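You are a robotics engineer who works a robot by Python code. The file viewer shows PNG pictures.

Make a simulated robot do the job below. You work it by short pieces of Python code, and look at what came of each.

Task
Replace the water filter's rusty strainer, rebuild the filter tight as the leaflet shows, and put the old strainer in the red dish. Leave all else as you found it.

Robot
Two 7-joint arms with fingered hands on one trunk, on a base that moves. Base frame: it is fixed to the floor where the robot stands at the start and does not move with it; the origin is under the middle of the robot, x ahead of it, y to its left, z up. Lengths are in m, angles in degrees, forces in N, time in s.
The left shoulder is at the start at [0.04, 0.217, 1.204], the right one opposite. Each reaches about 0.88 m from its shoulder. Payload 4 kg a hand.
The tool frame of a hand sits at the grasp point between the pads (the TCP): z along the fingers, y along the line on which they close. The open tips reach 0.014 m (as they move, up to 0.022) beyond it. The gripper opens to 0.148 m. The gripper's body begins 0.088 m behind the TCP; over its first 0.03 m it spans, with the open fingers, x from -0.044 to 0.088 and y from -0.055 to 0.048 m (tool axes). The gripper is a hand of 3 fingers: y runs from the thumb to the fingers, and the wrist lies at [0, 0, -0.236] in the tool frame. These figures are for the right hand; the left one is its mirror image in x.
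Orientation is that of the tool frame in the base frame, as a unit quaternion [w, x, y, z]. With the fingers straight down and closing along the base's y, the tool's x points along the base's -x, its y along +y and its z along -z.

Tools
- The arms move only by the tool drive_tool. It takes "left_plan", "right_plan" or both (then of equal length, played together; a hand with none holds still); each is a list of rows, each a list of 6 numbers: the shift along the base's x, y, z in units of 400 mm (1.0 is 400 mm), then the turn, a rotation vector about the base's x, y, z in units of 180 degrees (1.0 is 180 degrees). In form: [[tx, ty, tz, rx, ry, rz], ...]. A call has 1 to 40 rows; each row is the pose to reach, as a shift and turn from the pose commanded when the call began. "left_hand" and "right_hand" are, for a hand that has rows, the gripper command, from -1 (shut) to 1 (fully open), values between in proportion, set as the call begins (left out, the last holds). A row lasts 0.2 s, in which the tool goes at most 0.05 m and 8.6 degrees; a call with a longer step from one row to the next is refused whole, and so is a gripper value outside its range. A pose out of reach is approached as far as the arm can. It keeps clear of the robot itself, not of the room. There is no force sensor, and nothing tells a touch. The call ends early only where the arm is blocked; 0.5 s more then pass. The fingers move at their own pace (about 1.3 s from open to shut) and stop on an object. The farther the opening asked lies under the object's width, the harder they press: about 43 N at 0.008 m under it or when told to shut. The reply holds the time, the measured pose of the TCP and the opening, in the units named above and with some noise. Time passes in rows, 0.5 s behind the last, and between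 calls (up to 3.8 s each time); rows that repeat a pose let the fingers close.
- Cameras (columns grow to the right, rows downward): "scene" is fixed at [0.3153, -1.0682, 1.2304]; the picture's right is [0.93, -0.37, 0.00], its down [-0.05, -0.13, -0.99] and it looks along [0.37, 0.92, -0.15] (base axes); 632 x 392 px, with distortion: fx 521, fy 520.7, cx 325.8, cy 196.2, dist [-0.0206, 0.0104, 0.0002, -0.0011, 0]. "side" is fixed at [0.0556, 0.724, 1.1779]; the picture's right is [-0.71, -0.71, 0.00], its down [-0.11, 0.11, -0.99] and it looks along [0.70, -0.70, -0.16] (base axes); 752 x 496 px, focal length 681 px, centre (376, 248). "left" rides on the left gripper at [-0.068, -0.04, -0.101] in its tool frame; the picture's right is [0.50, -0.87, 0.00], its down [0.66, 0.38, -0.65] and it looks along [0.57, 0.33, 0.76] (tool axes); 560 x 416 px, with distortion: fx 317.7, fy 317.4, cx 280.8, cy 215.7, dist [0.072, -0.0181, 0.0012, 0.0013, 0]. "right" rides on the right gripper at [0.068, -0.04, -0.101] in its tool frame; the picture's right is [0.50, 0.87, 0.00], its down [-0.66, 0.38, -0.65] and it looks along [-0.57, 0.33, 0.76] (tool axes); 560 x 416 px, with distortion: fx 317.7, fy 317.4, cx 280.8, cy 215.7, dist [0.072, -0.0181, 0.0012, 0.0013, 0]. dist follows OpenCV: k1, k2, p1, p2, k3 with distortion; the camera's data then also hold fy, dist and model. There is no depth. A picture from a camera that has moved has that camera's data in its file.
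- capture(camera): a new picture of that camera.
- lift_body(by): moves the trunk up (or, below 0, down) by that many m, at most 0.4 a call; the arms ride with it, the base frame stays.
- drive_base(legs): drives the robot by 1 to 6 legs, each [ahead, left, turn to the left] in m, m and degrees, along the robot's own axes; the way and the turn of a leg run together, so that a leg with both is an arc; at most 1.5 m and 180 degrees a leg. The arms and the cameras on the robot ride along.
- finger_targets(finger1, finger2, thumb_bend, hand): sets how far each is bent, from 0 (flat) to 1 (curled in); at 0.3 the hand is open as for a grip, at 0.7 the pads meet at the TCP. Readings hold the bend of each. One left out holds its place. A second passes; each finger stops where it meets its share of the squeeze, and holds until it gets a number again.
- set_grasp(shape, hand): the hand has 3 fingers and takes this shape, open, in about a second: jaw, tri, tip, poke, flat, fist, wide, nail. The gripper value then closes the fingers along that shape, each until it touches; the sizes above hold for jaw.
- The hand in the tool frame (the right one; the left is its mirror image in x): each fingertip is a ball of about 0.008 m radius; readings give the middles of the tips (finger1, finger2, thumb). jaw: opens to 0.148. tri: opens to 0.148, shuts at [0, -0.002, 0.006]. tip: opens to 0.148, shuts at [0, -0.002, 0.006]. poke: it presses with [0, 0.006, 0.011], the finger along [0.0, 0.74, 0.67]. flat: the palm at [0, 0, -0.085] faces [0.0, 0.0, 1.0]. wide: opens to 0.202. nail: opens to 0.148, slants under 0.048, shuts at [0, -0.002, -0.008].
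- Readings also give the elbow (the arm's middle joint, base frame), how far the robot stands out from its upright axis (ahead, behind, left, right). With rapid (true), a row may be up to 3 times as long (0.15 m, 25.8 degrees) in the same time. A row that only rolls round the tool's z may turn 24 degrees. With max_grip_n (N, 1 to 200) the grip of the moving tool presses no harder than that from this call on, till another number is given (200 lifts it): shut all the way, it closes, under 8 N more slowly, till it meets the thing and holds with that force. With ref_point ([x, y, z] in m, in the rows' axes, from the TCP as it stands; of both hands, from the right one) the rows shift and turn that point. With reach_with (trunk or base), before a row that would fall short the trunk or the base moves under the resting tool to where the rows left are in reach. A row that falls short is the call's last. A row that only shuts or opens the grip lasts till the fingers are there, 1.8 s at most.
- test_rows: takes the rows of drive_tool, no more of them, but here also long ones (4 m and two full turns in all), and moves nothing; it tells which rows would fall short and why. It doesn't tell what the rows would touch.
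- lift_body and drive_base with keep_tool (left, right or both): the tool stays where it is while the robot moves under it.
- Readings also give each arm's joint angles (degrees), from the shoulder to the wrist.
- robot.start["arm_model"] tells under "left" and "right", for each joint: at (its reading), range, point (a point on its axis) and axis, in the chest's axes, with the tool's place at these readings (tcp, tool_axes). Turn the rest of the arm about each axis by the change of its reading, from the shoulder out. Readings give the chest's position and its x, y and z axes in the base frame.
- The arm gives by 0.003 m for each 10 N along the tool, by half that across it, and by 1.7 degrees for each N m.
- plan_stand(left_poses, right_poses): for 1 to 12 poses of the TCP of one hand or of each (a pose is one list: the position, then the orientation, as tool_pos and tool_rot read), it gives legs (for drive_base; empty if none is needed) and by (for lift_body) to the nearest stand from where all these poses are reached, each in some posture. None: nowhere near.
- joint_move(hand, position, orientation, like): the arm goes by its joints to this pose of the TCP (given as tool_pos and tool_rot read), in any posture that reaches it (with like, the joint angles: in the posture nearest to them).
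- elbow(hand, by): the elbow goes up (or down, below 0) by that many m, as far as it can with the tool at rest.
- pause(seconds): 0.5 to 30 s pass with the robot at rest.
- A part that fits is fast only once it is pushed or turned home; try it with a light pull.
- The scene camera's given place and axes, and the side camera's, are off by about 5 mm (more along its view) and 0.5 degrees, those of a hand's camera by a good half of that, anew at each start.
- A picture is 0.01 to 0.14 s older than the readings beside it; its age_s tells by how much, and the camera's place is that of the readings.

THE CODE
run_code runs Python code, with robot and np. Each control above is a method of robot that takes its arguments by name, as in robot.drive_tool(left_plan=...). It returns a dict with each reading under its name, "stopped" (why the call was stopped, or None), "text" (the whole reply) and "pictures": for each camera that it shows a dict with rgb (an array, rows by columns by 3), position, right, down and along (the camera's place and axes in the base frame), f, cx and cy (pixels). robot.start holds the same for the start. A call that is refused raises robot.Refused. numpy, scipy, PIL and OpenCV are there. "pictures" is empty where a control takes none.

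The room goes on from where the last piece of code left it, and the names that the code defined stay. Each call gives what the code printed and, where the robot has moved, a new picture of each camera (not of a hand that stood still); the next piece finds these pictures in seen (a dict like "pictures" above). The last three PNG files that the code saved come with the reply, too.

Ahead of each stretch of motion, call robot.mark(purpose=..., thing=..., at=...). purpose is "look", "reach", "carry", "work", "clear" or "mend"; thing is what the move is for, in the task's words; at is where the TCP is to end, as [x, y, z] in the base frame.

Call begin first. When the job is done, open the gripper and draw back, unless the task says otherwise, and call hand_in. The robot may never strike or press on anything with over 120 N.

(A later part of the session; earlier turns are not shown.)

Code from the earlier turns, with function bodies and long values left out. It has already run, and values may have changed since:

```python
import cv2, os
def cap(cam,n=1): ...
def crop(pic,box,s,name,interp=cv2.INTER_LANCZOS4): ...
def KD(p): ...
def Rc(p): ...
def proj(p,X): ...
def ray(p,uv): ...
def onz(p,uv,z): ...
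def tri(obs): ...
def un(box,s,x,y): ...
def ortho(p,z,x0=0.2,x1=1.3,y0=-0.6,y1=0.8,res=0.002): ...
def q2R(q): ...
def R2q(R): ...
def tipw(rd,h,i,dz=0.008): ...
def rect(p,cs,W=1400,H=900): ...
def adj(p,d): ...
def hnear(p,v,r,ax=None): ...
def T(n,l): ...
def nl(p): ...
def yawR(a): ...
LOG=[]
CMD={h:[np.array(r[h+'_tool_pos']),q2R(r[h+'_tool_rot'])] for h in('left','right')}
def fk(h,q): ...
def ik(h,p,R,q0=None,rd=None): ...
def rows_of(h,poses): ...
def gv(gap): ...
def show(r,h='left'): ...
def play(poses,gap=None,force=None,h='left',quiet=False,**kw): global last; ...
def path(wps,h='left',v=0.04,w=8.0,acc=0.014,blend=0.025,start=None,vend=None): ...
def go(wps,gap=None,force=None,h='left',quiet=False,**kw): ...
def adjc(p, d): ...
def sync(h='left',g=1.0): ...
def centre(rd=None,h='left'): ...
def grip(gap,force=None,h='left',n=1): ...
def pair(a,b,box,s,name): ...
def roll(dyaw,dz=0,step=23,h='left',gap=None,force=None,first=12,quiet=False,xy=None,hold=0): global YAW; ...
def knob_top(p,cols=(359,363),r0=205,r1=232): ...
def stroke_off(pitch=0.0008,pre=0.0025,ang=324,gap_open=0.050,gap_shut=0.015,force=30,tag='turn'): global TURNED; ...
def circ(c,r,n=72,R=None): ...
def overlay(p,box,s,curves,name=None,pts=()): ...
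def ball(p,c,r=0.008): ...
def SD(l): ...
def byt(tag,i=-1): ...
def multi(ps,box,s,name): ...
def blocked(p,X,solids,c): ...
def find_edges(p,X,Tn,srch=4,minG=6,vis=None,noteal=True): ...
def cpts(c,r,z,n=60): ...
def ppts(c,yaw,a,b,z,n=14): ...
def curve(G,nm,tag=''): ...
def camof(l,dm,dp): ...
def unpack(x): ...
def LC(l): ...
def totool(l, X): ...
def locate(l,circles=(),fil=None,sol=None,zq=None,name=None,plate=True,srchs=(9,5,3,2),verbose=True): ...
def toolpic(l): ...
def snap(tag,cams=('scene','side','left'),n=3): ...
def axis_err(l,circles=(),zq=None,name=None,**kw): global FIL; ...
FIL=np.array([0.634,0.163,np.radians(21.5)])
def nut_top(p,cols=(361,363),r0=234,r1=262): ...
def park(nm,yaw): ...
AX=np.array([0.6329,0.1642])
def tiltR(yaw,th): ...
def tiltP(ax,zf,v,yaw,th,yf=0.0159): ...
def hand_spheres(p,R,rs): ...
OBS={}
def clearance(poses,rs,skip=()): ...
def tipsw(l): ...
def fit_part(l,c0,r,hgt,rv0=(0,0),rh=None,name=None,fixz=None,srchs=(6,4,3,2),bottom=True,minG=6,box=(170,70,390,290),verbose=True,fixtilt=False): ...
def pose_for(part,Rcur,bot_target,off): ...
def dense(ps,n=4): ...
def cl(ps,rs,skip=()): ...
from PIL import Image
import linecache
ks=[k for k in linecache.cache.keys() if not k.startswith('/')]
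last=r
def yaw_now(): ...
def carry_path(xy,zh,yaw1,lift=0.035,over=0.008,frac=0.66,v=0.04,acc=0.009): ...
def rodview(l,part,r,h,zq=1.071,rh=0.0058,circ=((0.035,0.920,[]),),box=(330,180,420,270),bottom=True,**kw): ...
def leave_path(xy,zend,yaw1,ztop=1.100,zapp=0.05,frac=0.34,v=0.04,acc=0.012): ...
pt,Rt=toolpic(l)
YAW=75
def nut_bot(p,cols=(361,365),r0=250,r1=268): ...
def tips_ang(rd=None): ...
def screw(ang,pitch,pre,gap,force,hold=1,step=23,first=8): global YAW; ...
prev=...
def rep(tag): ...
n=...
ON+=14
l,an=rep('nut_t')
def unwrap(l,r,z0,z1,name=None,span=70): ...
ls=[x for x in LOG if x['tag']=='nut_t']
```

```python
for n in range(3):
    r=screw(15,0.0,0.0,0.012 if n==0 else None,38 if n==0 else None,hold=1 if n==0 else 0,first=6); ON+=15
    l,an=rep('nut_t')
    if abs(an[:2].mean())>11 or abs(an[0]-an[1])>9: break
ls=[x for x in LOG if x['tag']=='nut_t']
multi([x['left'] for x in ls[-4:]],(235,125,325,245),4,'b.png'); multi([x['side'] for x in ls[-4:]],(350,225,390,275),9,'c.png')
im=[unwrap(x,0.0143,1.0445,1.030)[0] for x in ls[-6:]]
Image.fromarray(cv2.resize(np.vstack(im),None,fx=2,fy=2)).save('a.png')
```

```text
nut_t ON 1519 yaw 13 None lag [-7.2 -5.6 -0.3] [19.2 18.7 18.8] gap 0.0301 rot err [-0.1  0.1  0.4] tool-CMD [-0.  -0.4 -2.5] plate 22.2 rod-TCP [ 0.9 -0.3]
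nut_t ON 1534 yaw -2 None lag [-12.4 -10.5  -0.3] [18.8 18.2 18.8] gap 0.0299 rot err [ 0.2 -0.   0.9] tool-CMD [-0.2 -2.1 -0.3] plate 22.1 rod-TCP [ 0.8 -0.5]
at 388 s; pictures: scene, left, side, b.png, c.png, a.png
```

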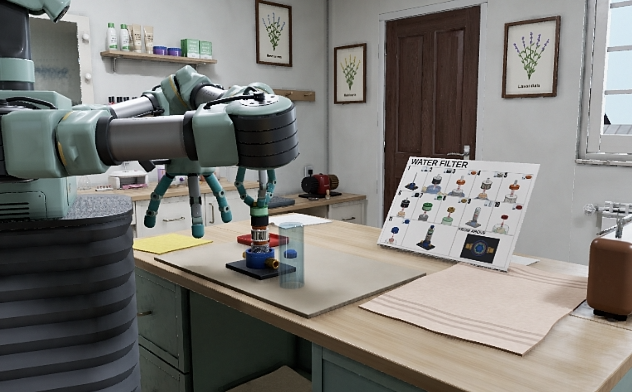

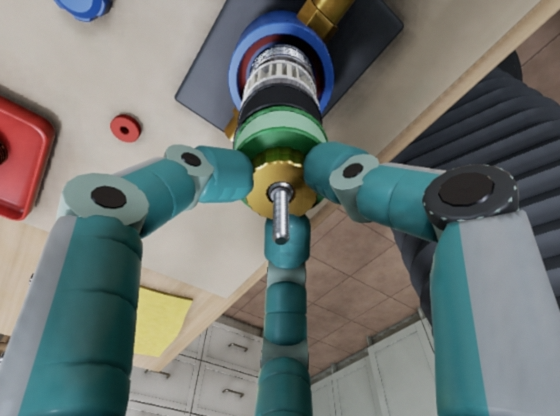

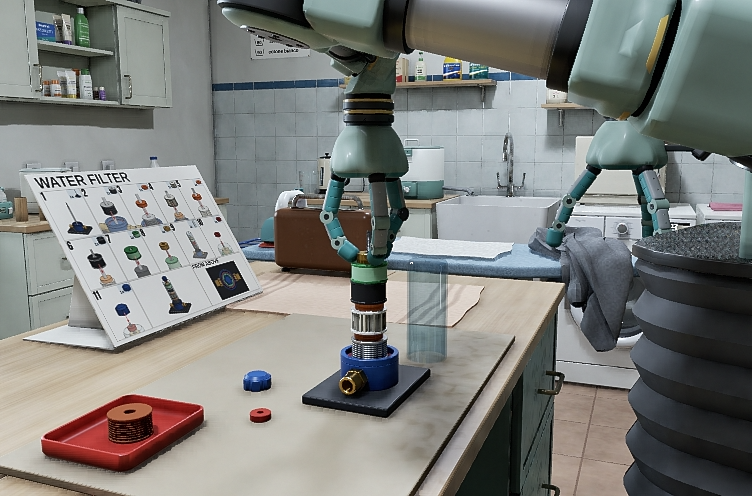

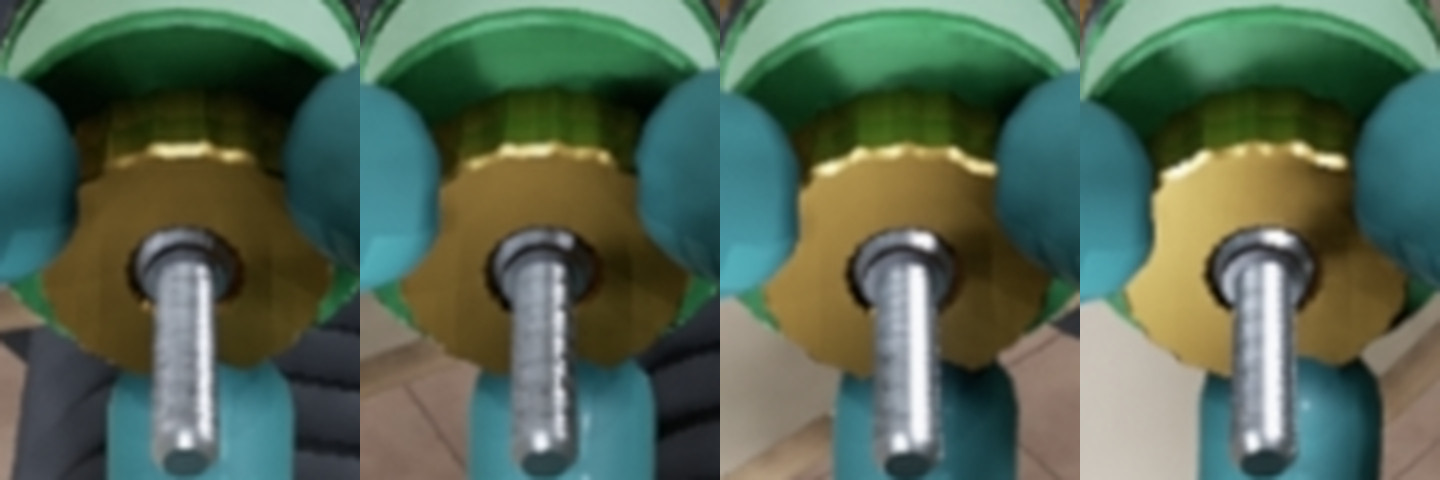

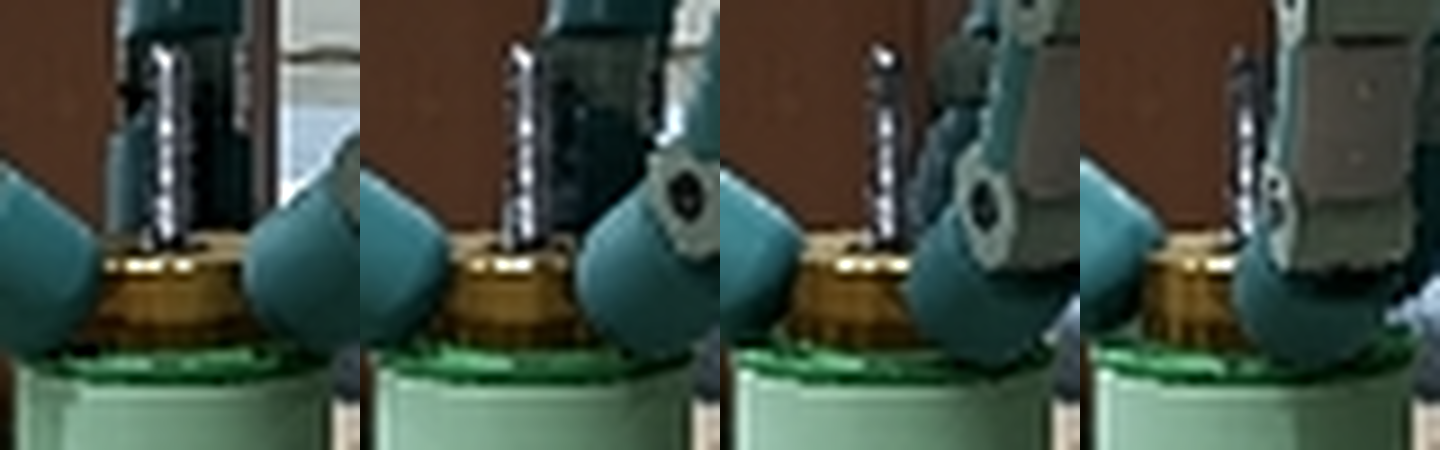

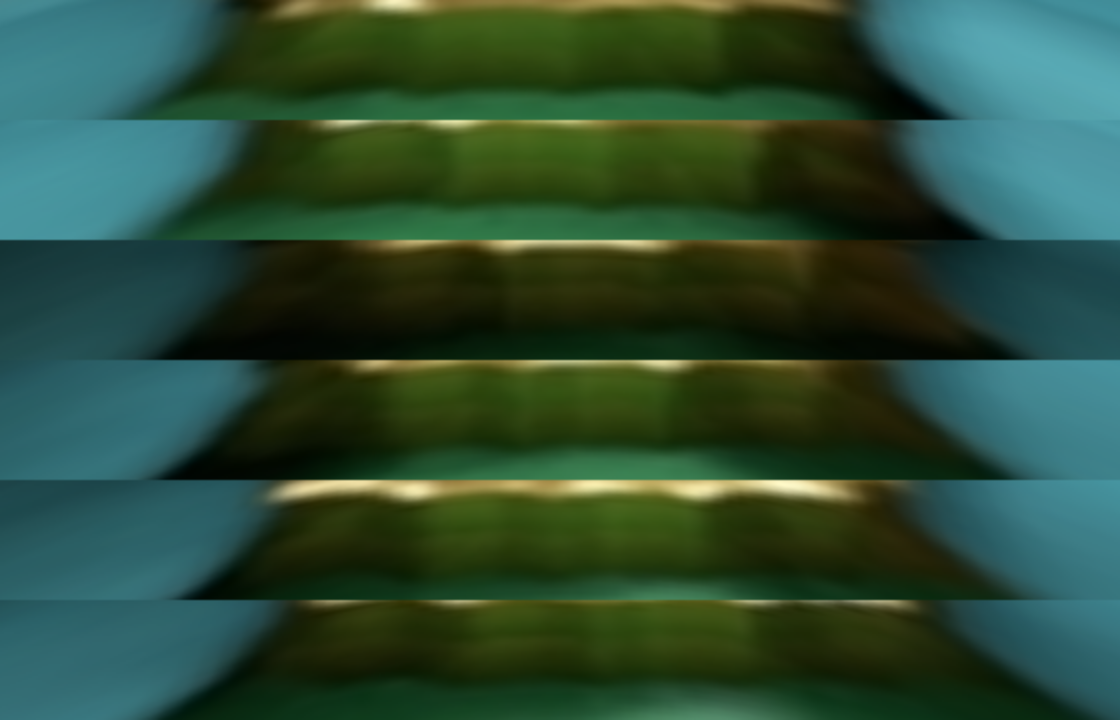

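```python
for i in [1,2,3,4,30,31,32,33,36,37]:
    l=LOG[i]; rd=l['rd']; R=q2R(rd['left_tool_rot']); x=R.apply([0,1,0]); 
    y2=toolpic(l)[1].apply([0,1,0])
    print(i,l['tag'],round(np.degrees(np.arctan2(x[1],x[0]))-90,2),round(np.degrees(np.arctan2(y2[1],y2[0]))-90,2),rd['left_joint angles'],tips_ang(rd))
for l in [x for x in LOG if x['tag']=='nut_t']:
    y2=toolpic(l)[1].apply([0,1,0]); y1=l['cmd'][1].apply([0,1,0]); print(round(np.degrees(np.arctan2(y2[1],y2[0])-np.arctan2(y1[1],y1[0])),2))
FIL0=FIL.copy(); FIL=np.array([0.6358,0.1649,0.4108])
im=[unwrap(LOG[i],0.0143,1.0445,1.030)[0] for i in (30,31,32,33)]
FIL=FIL0
Image.fromarray(cv2.resize(np.vstack(im),None,fx=2,fy=2)).save('a.png')
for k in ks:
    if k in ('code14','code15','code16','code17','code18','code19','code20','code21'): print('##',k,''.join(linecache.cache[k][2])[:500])
```

```text
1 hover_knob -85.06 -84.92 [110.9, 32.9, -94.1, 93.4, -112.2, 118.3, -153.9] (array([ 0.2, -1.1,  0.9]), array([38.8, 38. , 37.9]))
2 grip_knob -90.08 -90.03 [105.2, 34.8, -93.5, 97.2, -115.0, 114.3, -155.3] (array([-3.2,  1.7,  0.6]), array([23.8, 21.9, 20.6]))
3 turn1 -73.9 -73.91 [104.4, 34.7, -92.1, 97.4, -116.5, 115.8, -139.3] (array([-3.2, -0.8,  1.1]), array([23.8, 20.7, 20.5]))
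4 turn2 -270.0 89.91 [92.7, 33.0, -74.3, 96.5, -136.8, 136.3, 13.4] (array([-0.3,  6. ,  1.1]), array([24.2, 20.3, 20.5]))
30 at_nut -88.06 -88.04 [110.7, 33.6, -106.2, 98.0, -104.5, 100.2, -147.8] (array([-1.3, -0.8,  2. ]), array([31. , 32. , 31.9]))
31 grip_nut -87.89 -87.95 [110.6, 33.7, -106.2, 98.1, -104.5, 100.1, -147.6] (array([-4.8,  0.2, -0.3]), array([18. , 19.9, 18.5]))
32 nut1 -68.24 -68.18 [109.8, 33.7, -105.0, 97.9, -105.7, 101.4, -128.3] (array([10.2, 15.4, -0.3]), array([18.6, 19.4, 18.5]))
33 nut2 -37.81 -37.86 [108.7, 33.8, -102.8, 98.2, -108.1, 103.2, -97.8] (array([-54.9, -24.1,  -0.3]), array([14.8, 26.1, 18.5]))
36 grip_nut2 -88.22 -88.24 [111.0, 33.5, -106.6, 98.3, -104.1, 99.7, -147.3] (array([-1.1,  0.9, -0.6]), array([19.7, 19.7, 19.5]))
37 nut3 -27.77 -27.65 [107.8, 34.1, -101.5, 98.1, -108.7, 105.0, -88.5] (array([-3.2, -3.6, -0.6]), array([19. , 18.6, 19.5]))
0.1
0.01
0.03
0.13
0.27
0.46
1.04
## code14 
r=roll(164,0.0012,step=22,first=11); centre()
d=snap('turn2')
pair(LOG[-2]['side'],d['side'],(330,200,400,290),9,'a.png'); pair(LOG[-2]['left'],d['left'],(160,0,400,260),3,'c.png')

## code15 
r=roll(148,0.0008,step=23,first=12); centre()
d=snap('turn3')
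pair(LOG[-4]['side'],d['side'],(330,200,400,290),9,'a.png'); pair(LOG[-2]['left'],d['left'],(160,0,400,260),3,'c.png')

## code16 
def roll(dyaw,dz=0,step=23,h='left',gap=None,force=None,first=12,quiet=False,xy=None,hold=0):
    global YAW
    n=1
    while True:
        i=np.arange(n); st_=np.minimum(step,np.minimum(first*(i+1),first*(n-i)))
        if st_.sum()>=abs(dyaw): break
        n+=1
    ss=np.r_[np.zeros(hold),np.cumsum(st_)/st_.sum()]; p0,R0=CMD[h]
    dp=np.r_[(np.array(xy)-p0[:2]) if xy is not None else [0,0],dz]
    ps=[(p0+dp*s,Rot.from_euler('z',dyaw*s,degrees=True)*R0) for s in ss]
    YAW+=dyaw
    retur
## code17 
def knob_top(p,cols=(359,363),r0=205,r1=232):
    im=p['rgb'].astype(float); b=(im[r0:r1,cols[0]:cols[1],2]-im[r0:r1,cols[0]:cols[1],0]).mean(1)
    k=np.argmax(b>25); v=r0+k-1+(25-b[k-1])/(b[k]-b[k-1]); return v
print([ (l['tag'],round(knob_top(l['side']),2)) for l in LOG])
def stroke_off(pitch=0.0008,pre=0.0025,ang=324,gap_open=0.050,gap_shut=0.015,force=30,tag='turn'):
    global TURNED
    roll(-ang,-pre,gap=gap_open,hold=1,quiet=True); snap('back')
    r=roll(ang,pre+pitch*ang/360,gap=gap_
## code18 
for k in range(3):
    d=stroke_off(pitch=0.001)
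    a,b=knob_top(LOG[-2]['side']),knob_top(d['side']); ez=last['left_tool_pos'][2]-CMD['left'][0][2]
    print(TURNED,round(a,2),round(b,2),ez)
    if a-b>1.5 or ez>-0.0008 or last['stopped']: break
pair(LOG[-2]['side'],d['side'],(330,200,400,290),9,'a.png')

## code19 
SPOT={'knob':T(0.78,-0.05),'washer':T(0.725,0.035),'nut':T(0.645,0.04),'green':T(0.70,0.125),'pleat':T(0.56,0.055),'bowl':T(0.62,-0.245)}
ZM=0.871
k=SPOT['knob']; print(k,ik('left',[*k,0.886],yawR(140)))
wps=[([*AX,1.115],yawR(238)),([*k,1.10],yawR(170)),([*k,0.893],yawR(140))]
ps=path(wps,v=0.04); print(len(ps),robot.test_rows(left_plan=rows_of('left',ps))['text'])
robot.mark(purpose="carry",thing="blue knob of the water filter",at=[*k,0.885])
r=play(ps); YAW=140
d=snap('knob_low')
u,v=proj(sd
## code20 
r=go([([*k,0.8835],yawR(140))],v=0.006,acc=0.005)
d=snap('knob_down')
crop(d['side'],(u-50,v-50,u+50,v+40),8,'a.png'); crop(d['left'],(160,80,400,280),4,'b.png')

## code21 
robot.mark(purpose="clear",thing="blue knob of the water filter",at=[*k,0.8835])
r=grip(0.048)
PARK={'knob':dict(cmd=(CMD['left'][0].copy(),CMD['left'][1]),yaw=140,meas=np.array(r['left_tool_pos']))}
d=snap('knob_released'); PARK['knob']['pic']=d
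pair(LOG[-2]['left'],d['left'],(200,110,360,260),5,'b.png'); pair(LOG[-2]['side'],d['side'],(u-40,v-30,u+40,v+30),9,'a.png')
at 388 s; pictures: a.png
```

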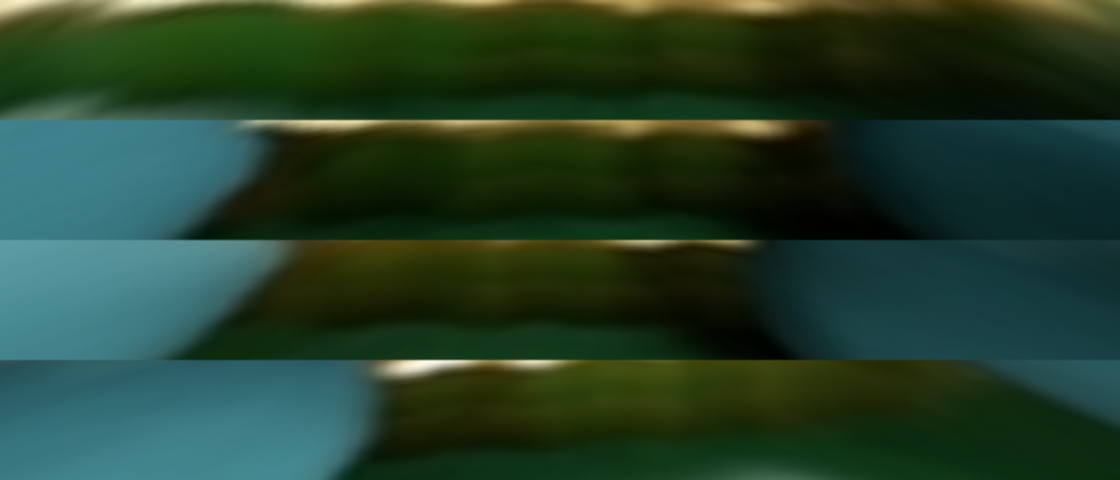

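```python
r=screw(8,0.0,0.0,None,None,hold=0,first=5); ON+=8
l,an=rep('nut_t')
ls=[x for x in LOG if x['tag']=='nut_t']
im=[unwrap(x,0.0143,1.0445,1.030)[0] for x in ls[-3:]]
Image.fromarray(cv2.resize(np.vstack(im),None,fx=2,fy=3)).save('a.png')
multi([x['side'] for x in ls[-2:]],(295,225,440,425),5,'c.png')
```

```text
nut_t ON 1542 yaw -10 None lag [-4.6  7.7 -0.3] [19.2 17.3 18.8] gap 0.0301 rot err [0.  0.1 1.1] tool-CMD [-1.2 -1.7 -0.4] plate 22.1 rod-TCP [ 1.3 -1.1]
at 389 s; pictures: scene, left, side, a.png, c.png
```

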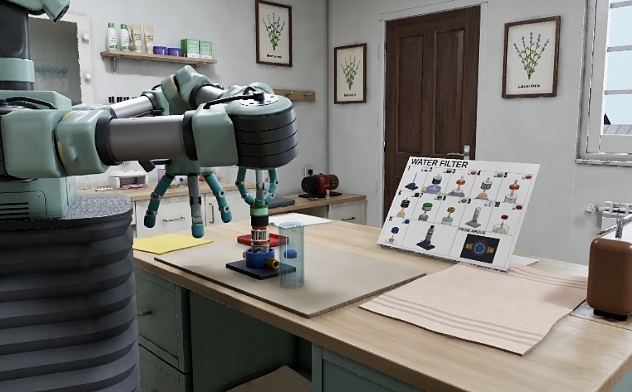

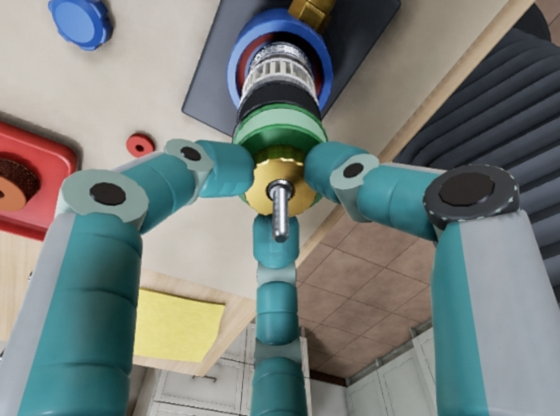

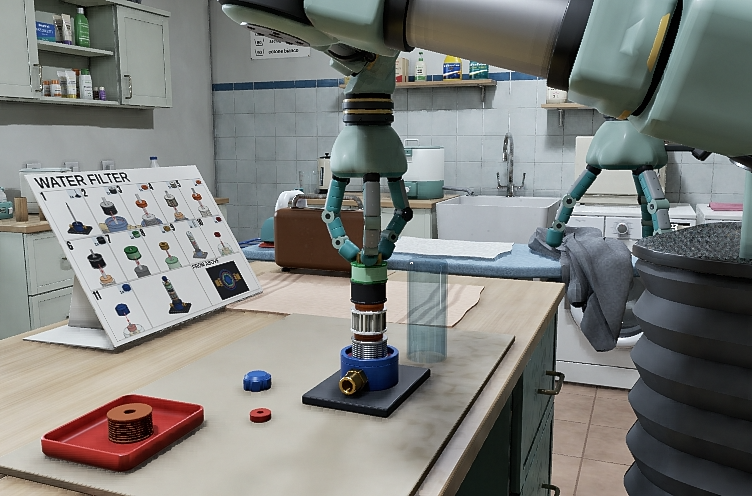

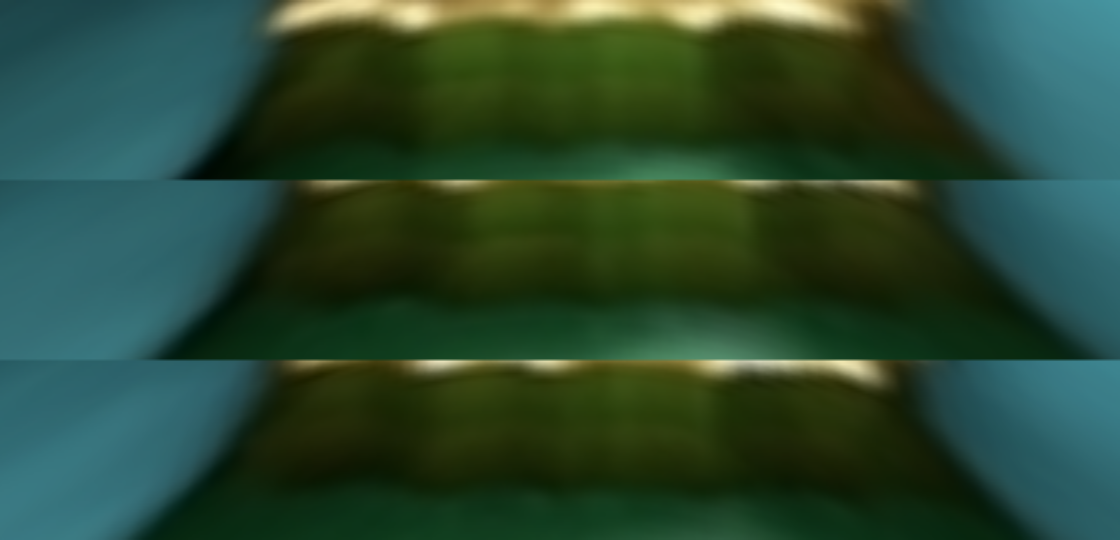

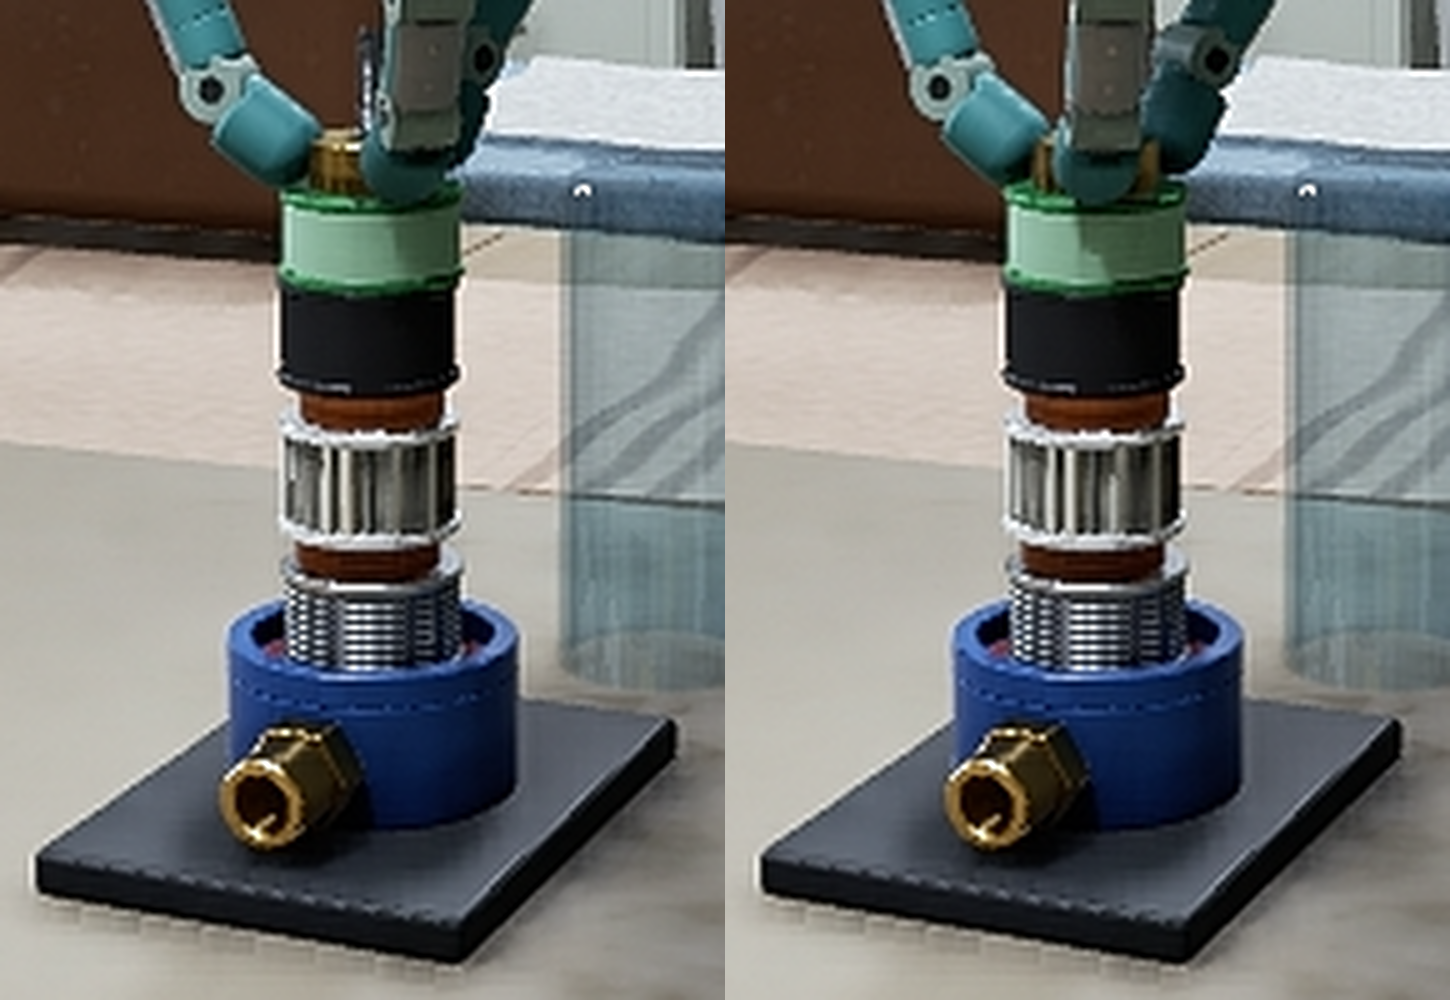

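```python
r=play([(CMD['left'][0].copy(),CMD['left'][1]),(CMD['left'][0]+[0.0008,-0.0005,0.0018],CMD['left'][1])],gap=0.038,force=26,quiet=True)
l,an=rep('nut_u')
r=grip(0.012,force=26)
l,an=rep('nut_u')
for n in range(2):
    r=screw(12,0.0,0.0,None,None,hold=0,first=6); ON+=12
    l,an=rep('nut_u')
    if abs(an[:2].mean())>14 or abs(an[0]-an[1])>10: break
ls=[x for x in LOG if x['tag']=='nut_t'][-1:]+[x for x in LOG if x['tag']=='nut_u']
im=[unwrap(x,0.0143,1.0455,1.030)[0] for x in ls]
Image.fromarray(cv2.resize(np.vstack(im),None,fx=2,fy=3)).save('a.png')
multi([x['left'] for x in ls[1:]],(235,125,325,245),4,'b.png'); multi([x['side'] for x in ls[1:]],(350,225,390,275),9,'c.png')
```

```text
nut_u ON 1542 yaw -10 None lag [-3.3  6.1  1.3] [23.1 21.9 22.1] gap 0.0366 rot err [ 0.1 -0.   0.1] tool-CMD [ 0.2 -2.8 -0.6] plate 22.1 rod-TCP [-0.3  0.2]
t 391.2 stop None pos [0.6342 0.1627 1.0469] err mm [ 0.3 -0.8 -1.9] rot err [0.1 0.1 0.1] gap 0.0291 bend [0.65, 0.64, 0.63]
  q [109.3, 33.6, -104.0, 98.2, -106.6, 102.4, -69.7] tips [[-0.0174, 0.0088, 0.0052], [0.0177, 0.0096, 0.0039], [0.0, -0.0195, 0.0042]]
nut_u ON 1542 yaw -10 None lag [ 3.2 -1.5  0. ] [19.5 20.1 19.5] gap 0.0291 rot err [0.1 0.1 0.1] tool-CMD [ 0.4 -3.  -1.1] plate 22.2 rod-TCP [-0.6  0.5]
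nut_u ON 1554 yaw -22 None lag [ -0.4 -11.    0. ] [15.2 17.8 13.7] gap 0.0273 rot err [ 0.1 -0.1  0.1] tool-CMD [ 1.2 -2.   4.4] plate 21.9 rod-TCP [-1.  -0.5]
at 392 s; pictures: scene, left, side, a.png, b.png, c.png
```

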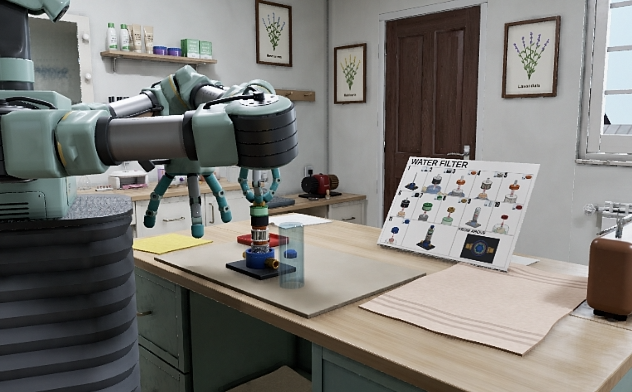

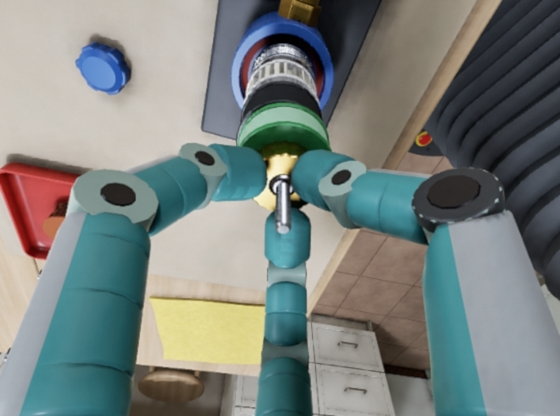

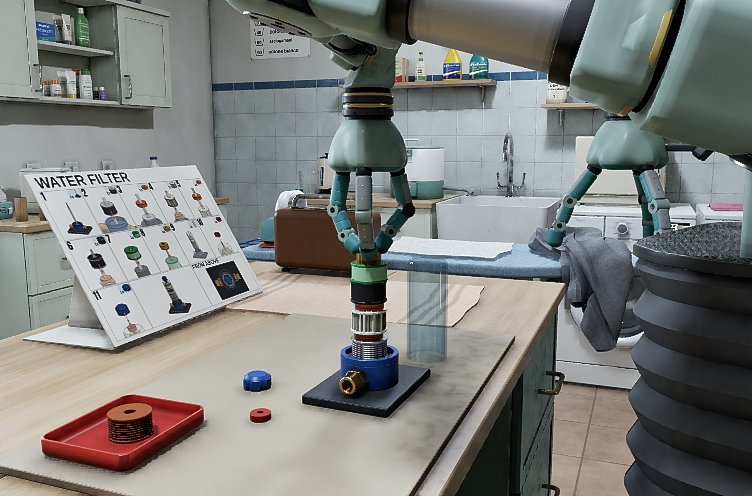

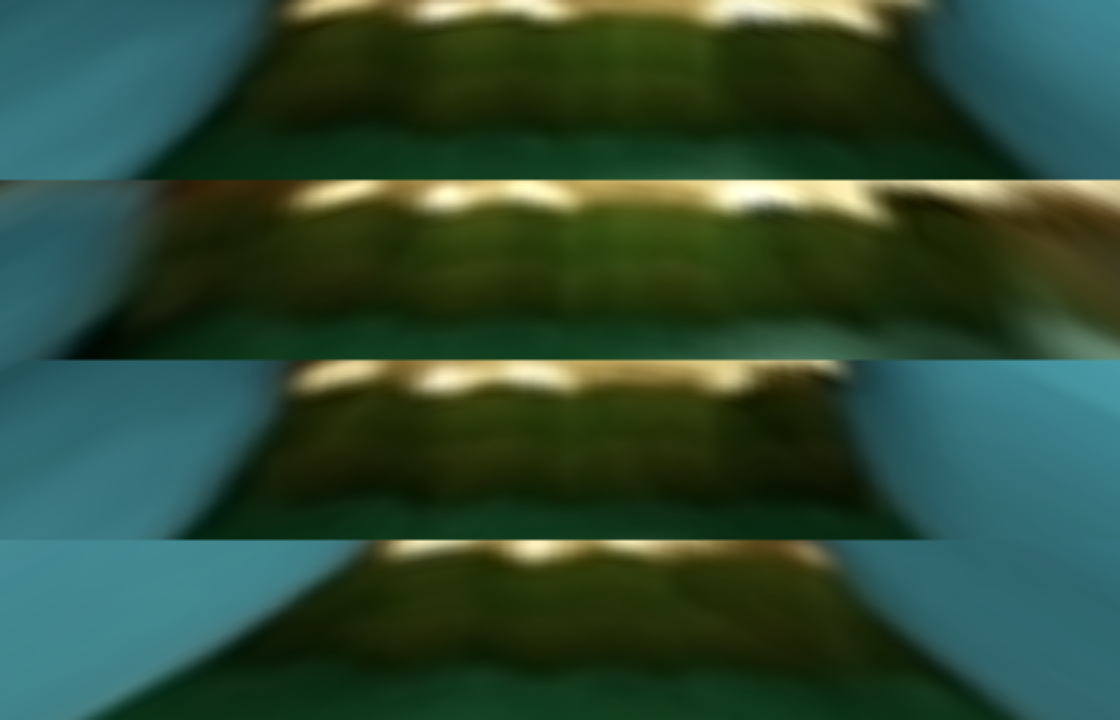

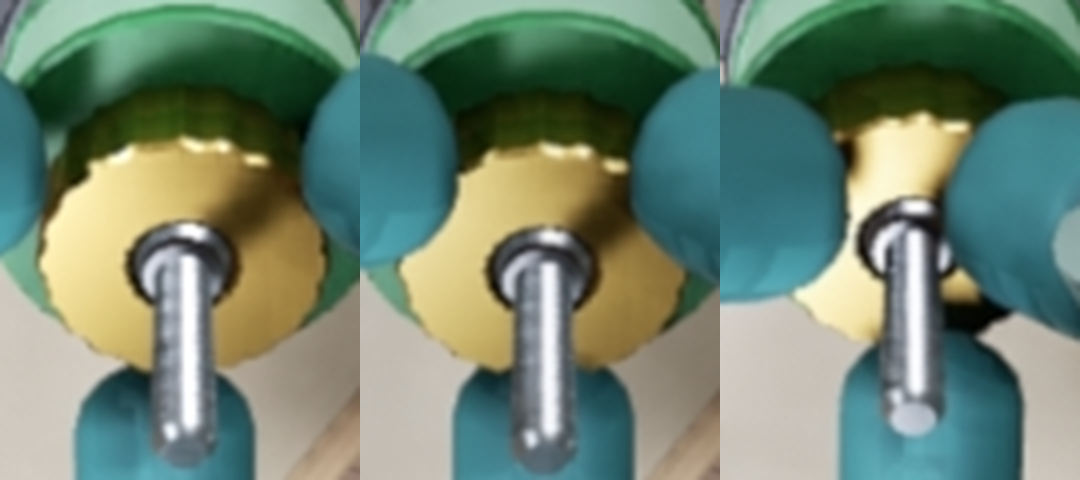

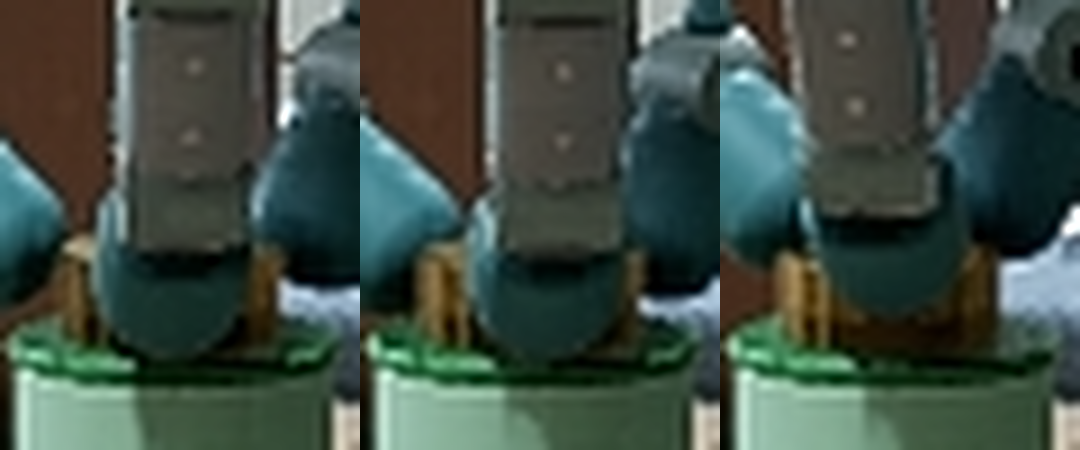

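```python
robot.mark(purpose='clear',thing='brass nut',at=[float(CMD['left'][0][0]),float(CMD['left'][0][1]),1.10])
BWL=np.array([0.6665,0.0132]); OBS['stack']=(AX,0.0225,1.032); OBS['nutp']=(AX,0.0146,1.044)
P0=CMD['left'][0].copy(); y0=YAW
W=[(np.r_[P0[:2],1.102],yawR(y0+8)),(np.r_[P0[:2]+0.45*(BWL-P0[:2]),1.102],yawR(25)),(np.r_[BWL,1.072],yawR(65)),(np.r_[BWL,1.030],yawR(75))]
ps=path(W,v=0.04,acc=0.012,vend=0.009,blend=0.022); c=cl(ps[1:],[0.047]*3); print(len(ps),c,robot.test_rows(left_plan=rows_of('left',ps))['text'][:60])
assert c['tip'][0]>8 and c['bowl'][0]>5
r=play(ps[:2],gap=0.080,force=25,quiet=True)
robot.mark(purpose='reach',thing='clear bowl',at=[*map(float,BWL),0.996])
r=play(ps[2:]); YAW=75
l=snap('over_bowl'); pt,Rt=toolpic(l); print(pt-CMD['left'][0])
bw=fit_part(l,[0.668,0.012,1.013],0.0285,0.142,rh=None,bottom=False,fixtilt=True,name='a.png',srchs=(9,5,3,2),minG=4,box=(160,50,400,290))
multi([LOG[27]['side'],LOG[29]['side'],l['side']],(345,222,395,282),10,'c.png'); print([nut_top(x['side'],cols=c_) for x,c_ in[(LOG[27],(358,361)),(LOG[28],(358,361)),(LOG[29],(358,361)),(l,(360,363)),(l,(361,364))]])
```

```text
16 {'bowl': (12.5, 44, 'f150'), 'stack': (22.3, 0, 'f30'), 'nutp': (23.9, 0, 'f30')} every row is in reach
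left fingertips at the last pose, as n
Traceback (most recent call last):
  File "code136", line 6, in <module>
    assert c['tip'][0]>8 and c['bowl'][0]>5
           ~^^^^^^^
KeyError: 'tip'
at 392 s; pictures: scene, side
```

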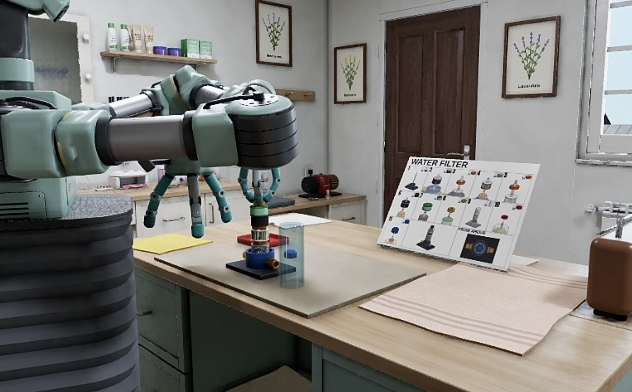

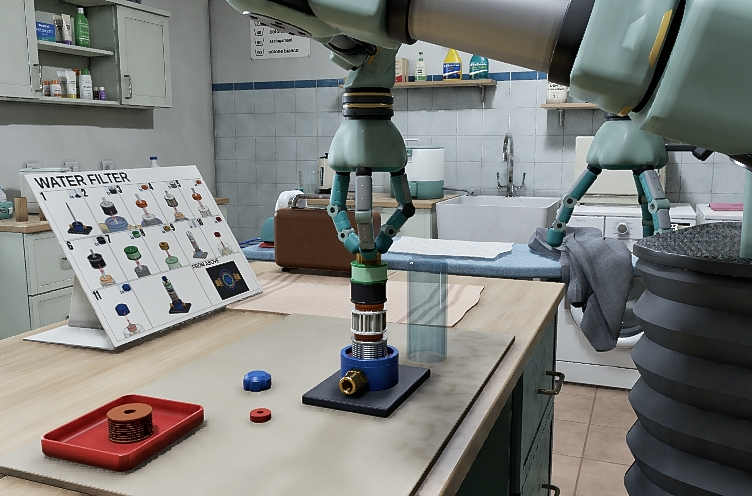

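```python
r=play(ps[:2],gap=0.080,force=25,quiet=True)
robot.mark(purpose='reach',thing='clear bowl',at=[*map(float,BWL),0.996])
r=play(ps[2:]); YAW=75
l=snap('over_bowl'); pt,Rt=toolpic(l); print(pt-CMD['left'][0])
bw=fit_part(l,[0.668,0.012,1.013],0.0285,0.142,rh=None,bottom=False,fixtilt=True,name='a.png',srchs=(9,5,3,2),minG=4,box=(160,50,400,290))
multi([LOG[27]['side'],LOG[29]['side'],l['side']],(345,222,395,282),10,'c.png'); print([nut_top(x['side'],cols=c_) for x,c_ in[(LOG[27],(358,361)),(LOG[28],(358,361)),(LOG[29],(358,361)),(l,(360,363)),(l,(361,364))]])
```

```text
t 397.1 stop None pos [0.6661 0.0103 1.0323] err mm [-0.4 -2.9  2.3] rot err [ 0.1  0.2 -0.3] gap 0.0804 bend [0.48, 0.48, 0.48]
  q [100.8, 11.1, -95.5, 78.7, -113.6, 107.9, 17.5] tips [[-0.0414, 0.0235, 0.0065], [0.0405, 0.0238, 0.0062], [0.0001, -0.0481, 0.0066]]
[ 0.0012 -0.0019  0.0029]
over_bowl top [0.6679 0.0146 1.0082] bottom [0.6678 0.0146 0.8662] lean deg [0. 0.] top-TCP mm [  0.2   3.3 -24.7] bot-TCP [   0.2    3.3 -166.7] n [50] cost 17.9
[np.float64(250.62), np.float64(250.64), np.float64(250.61), np.float64(251.0), np.float64(251.12)]
at 397 s; pictures: scene, left, side, a.png, c.png
```

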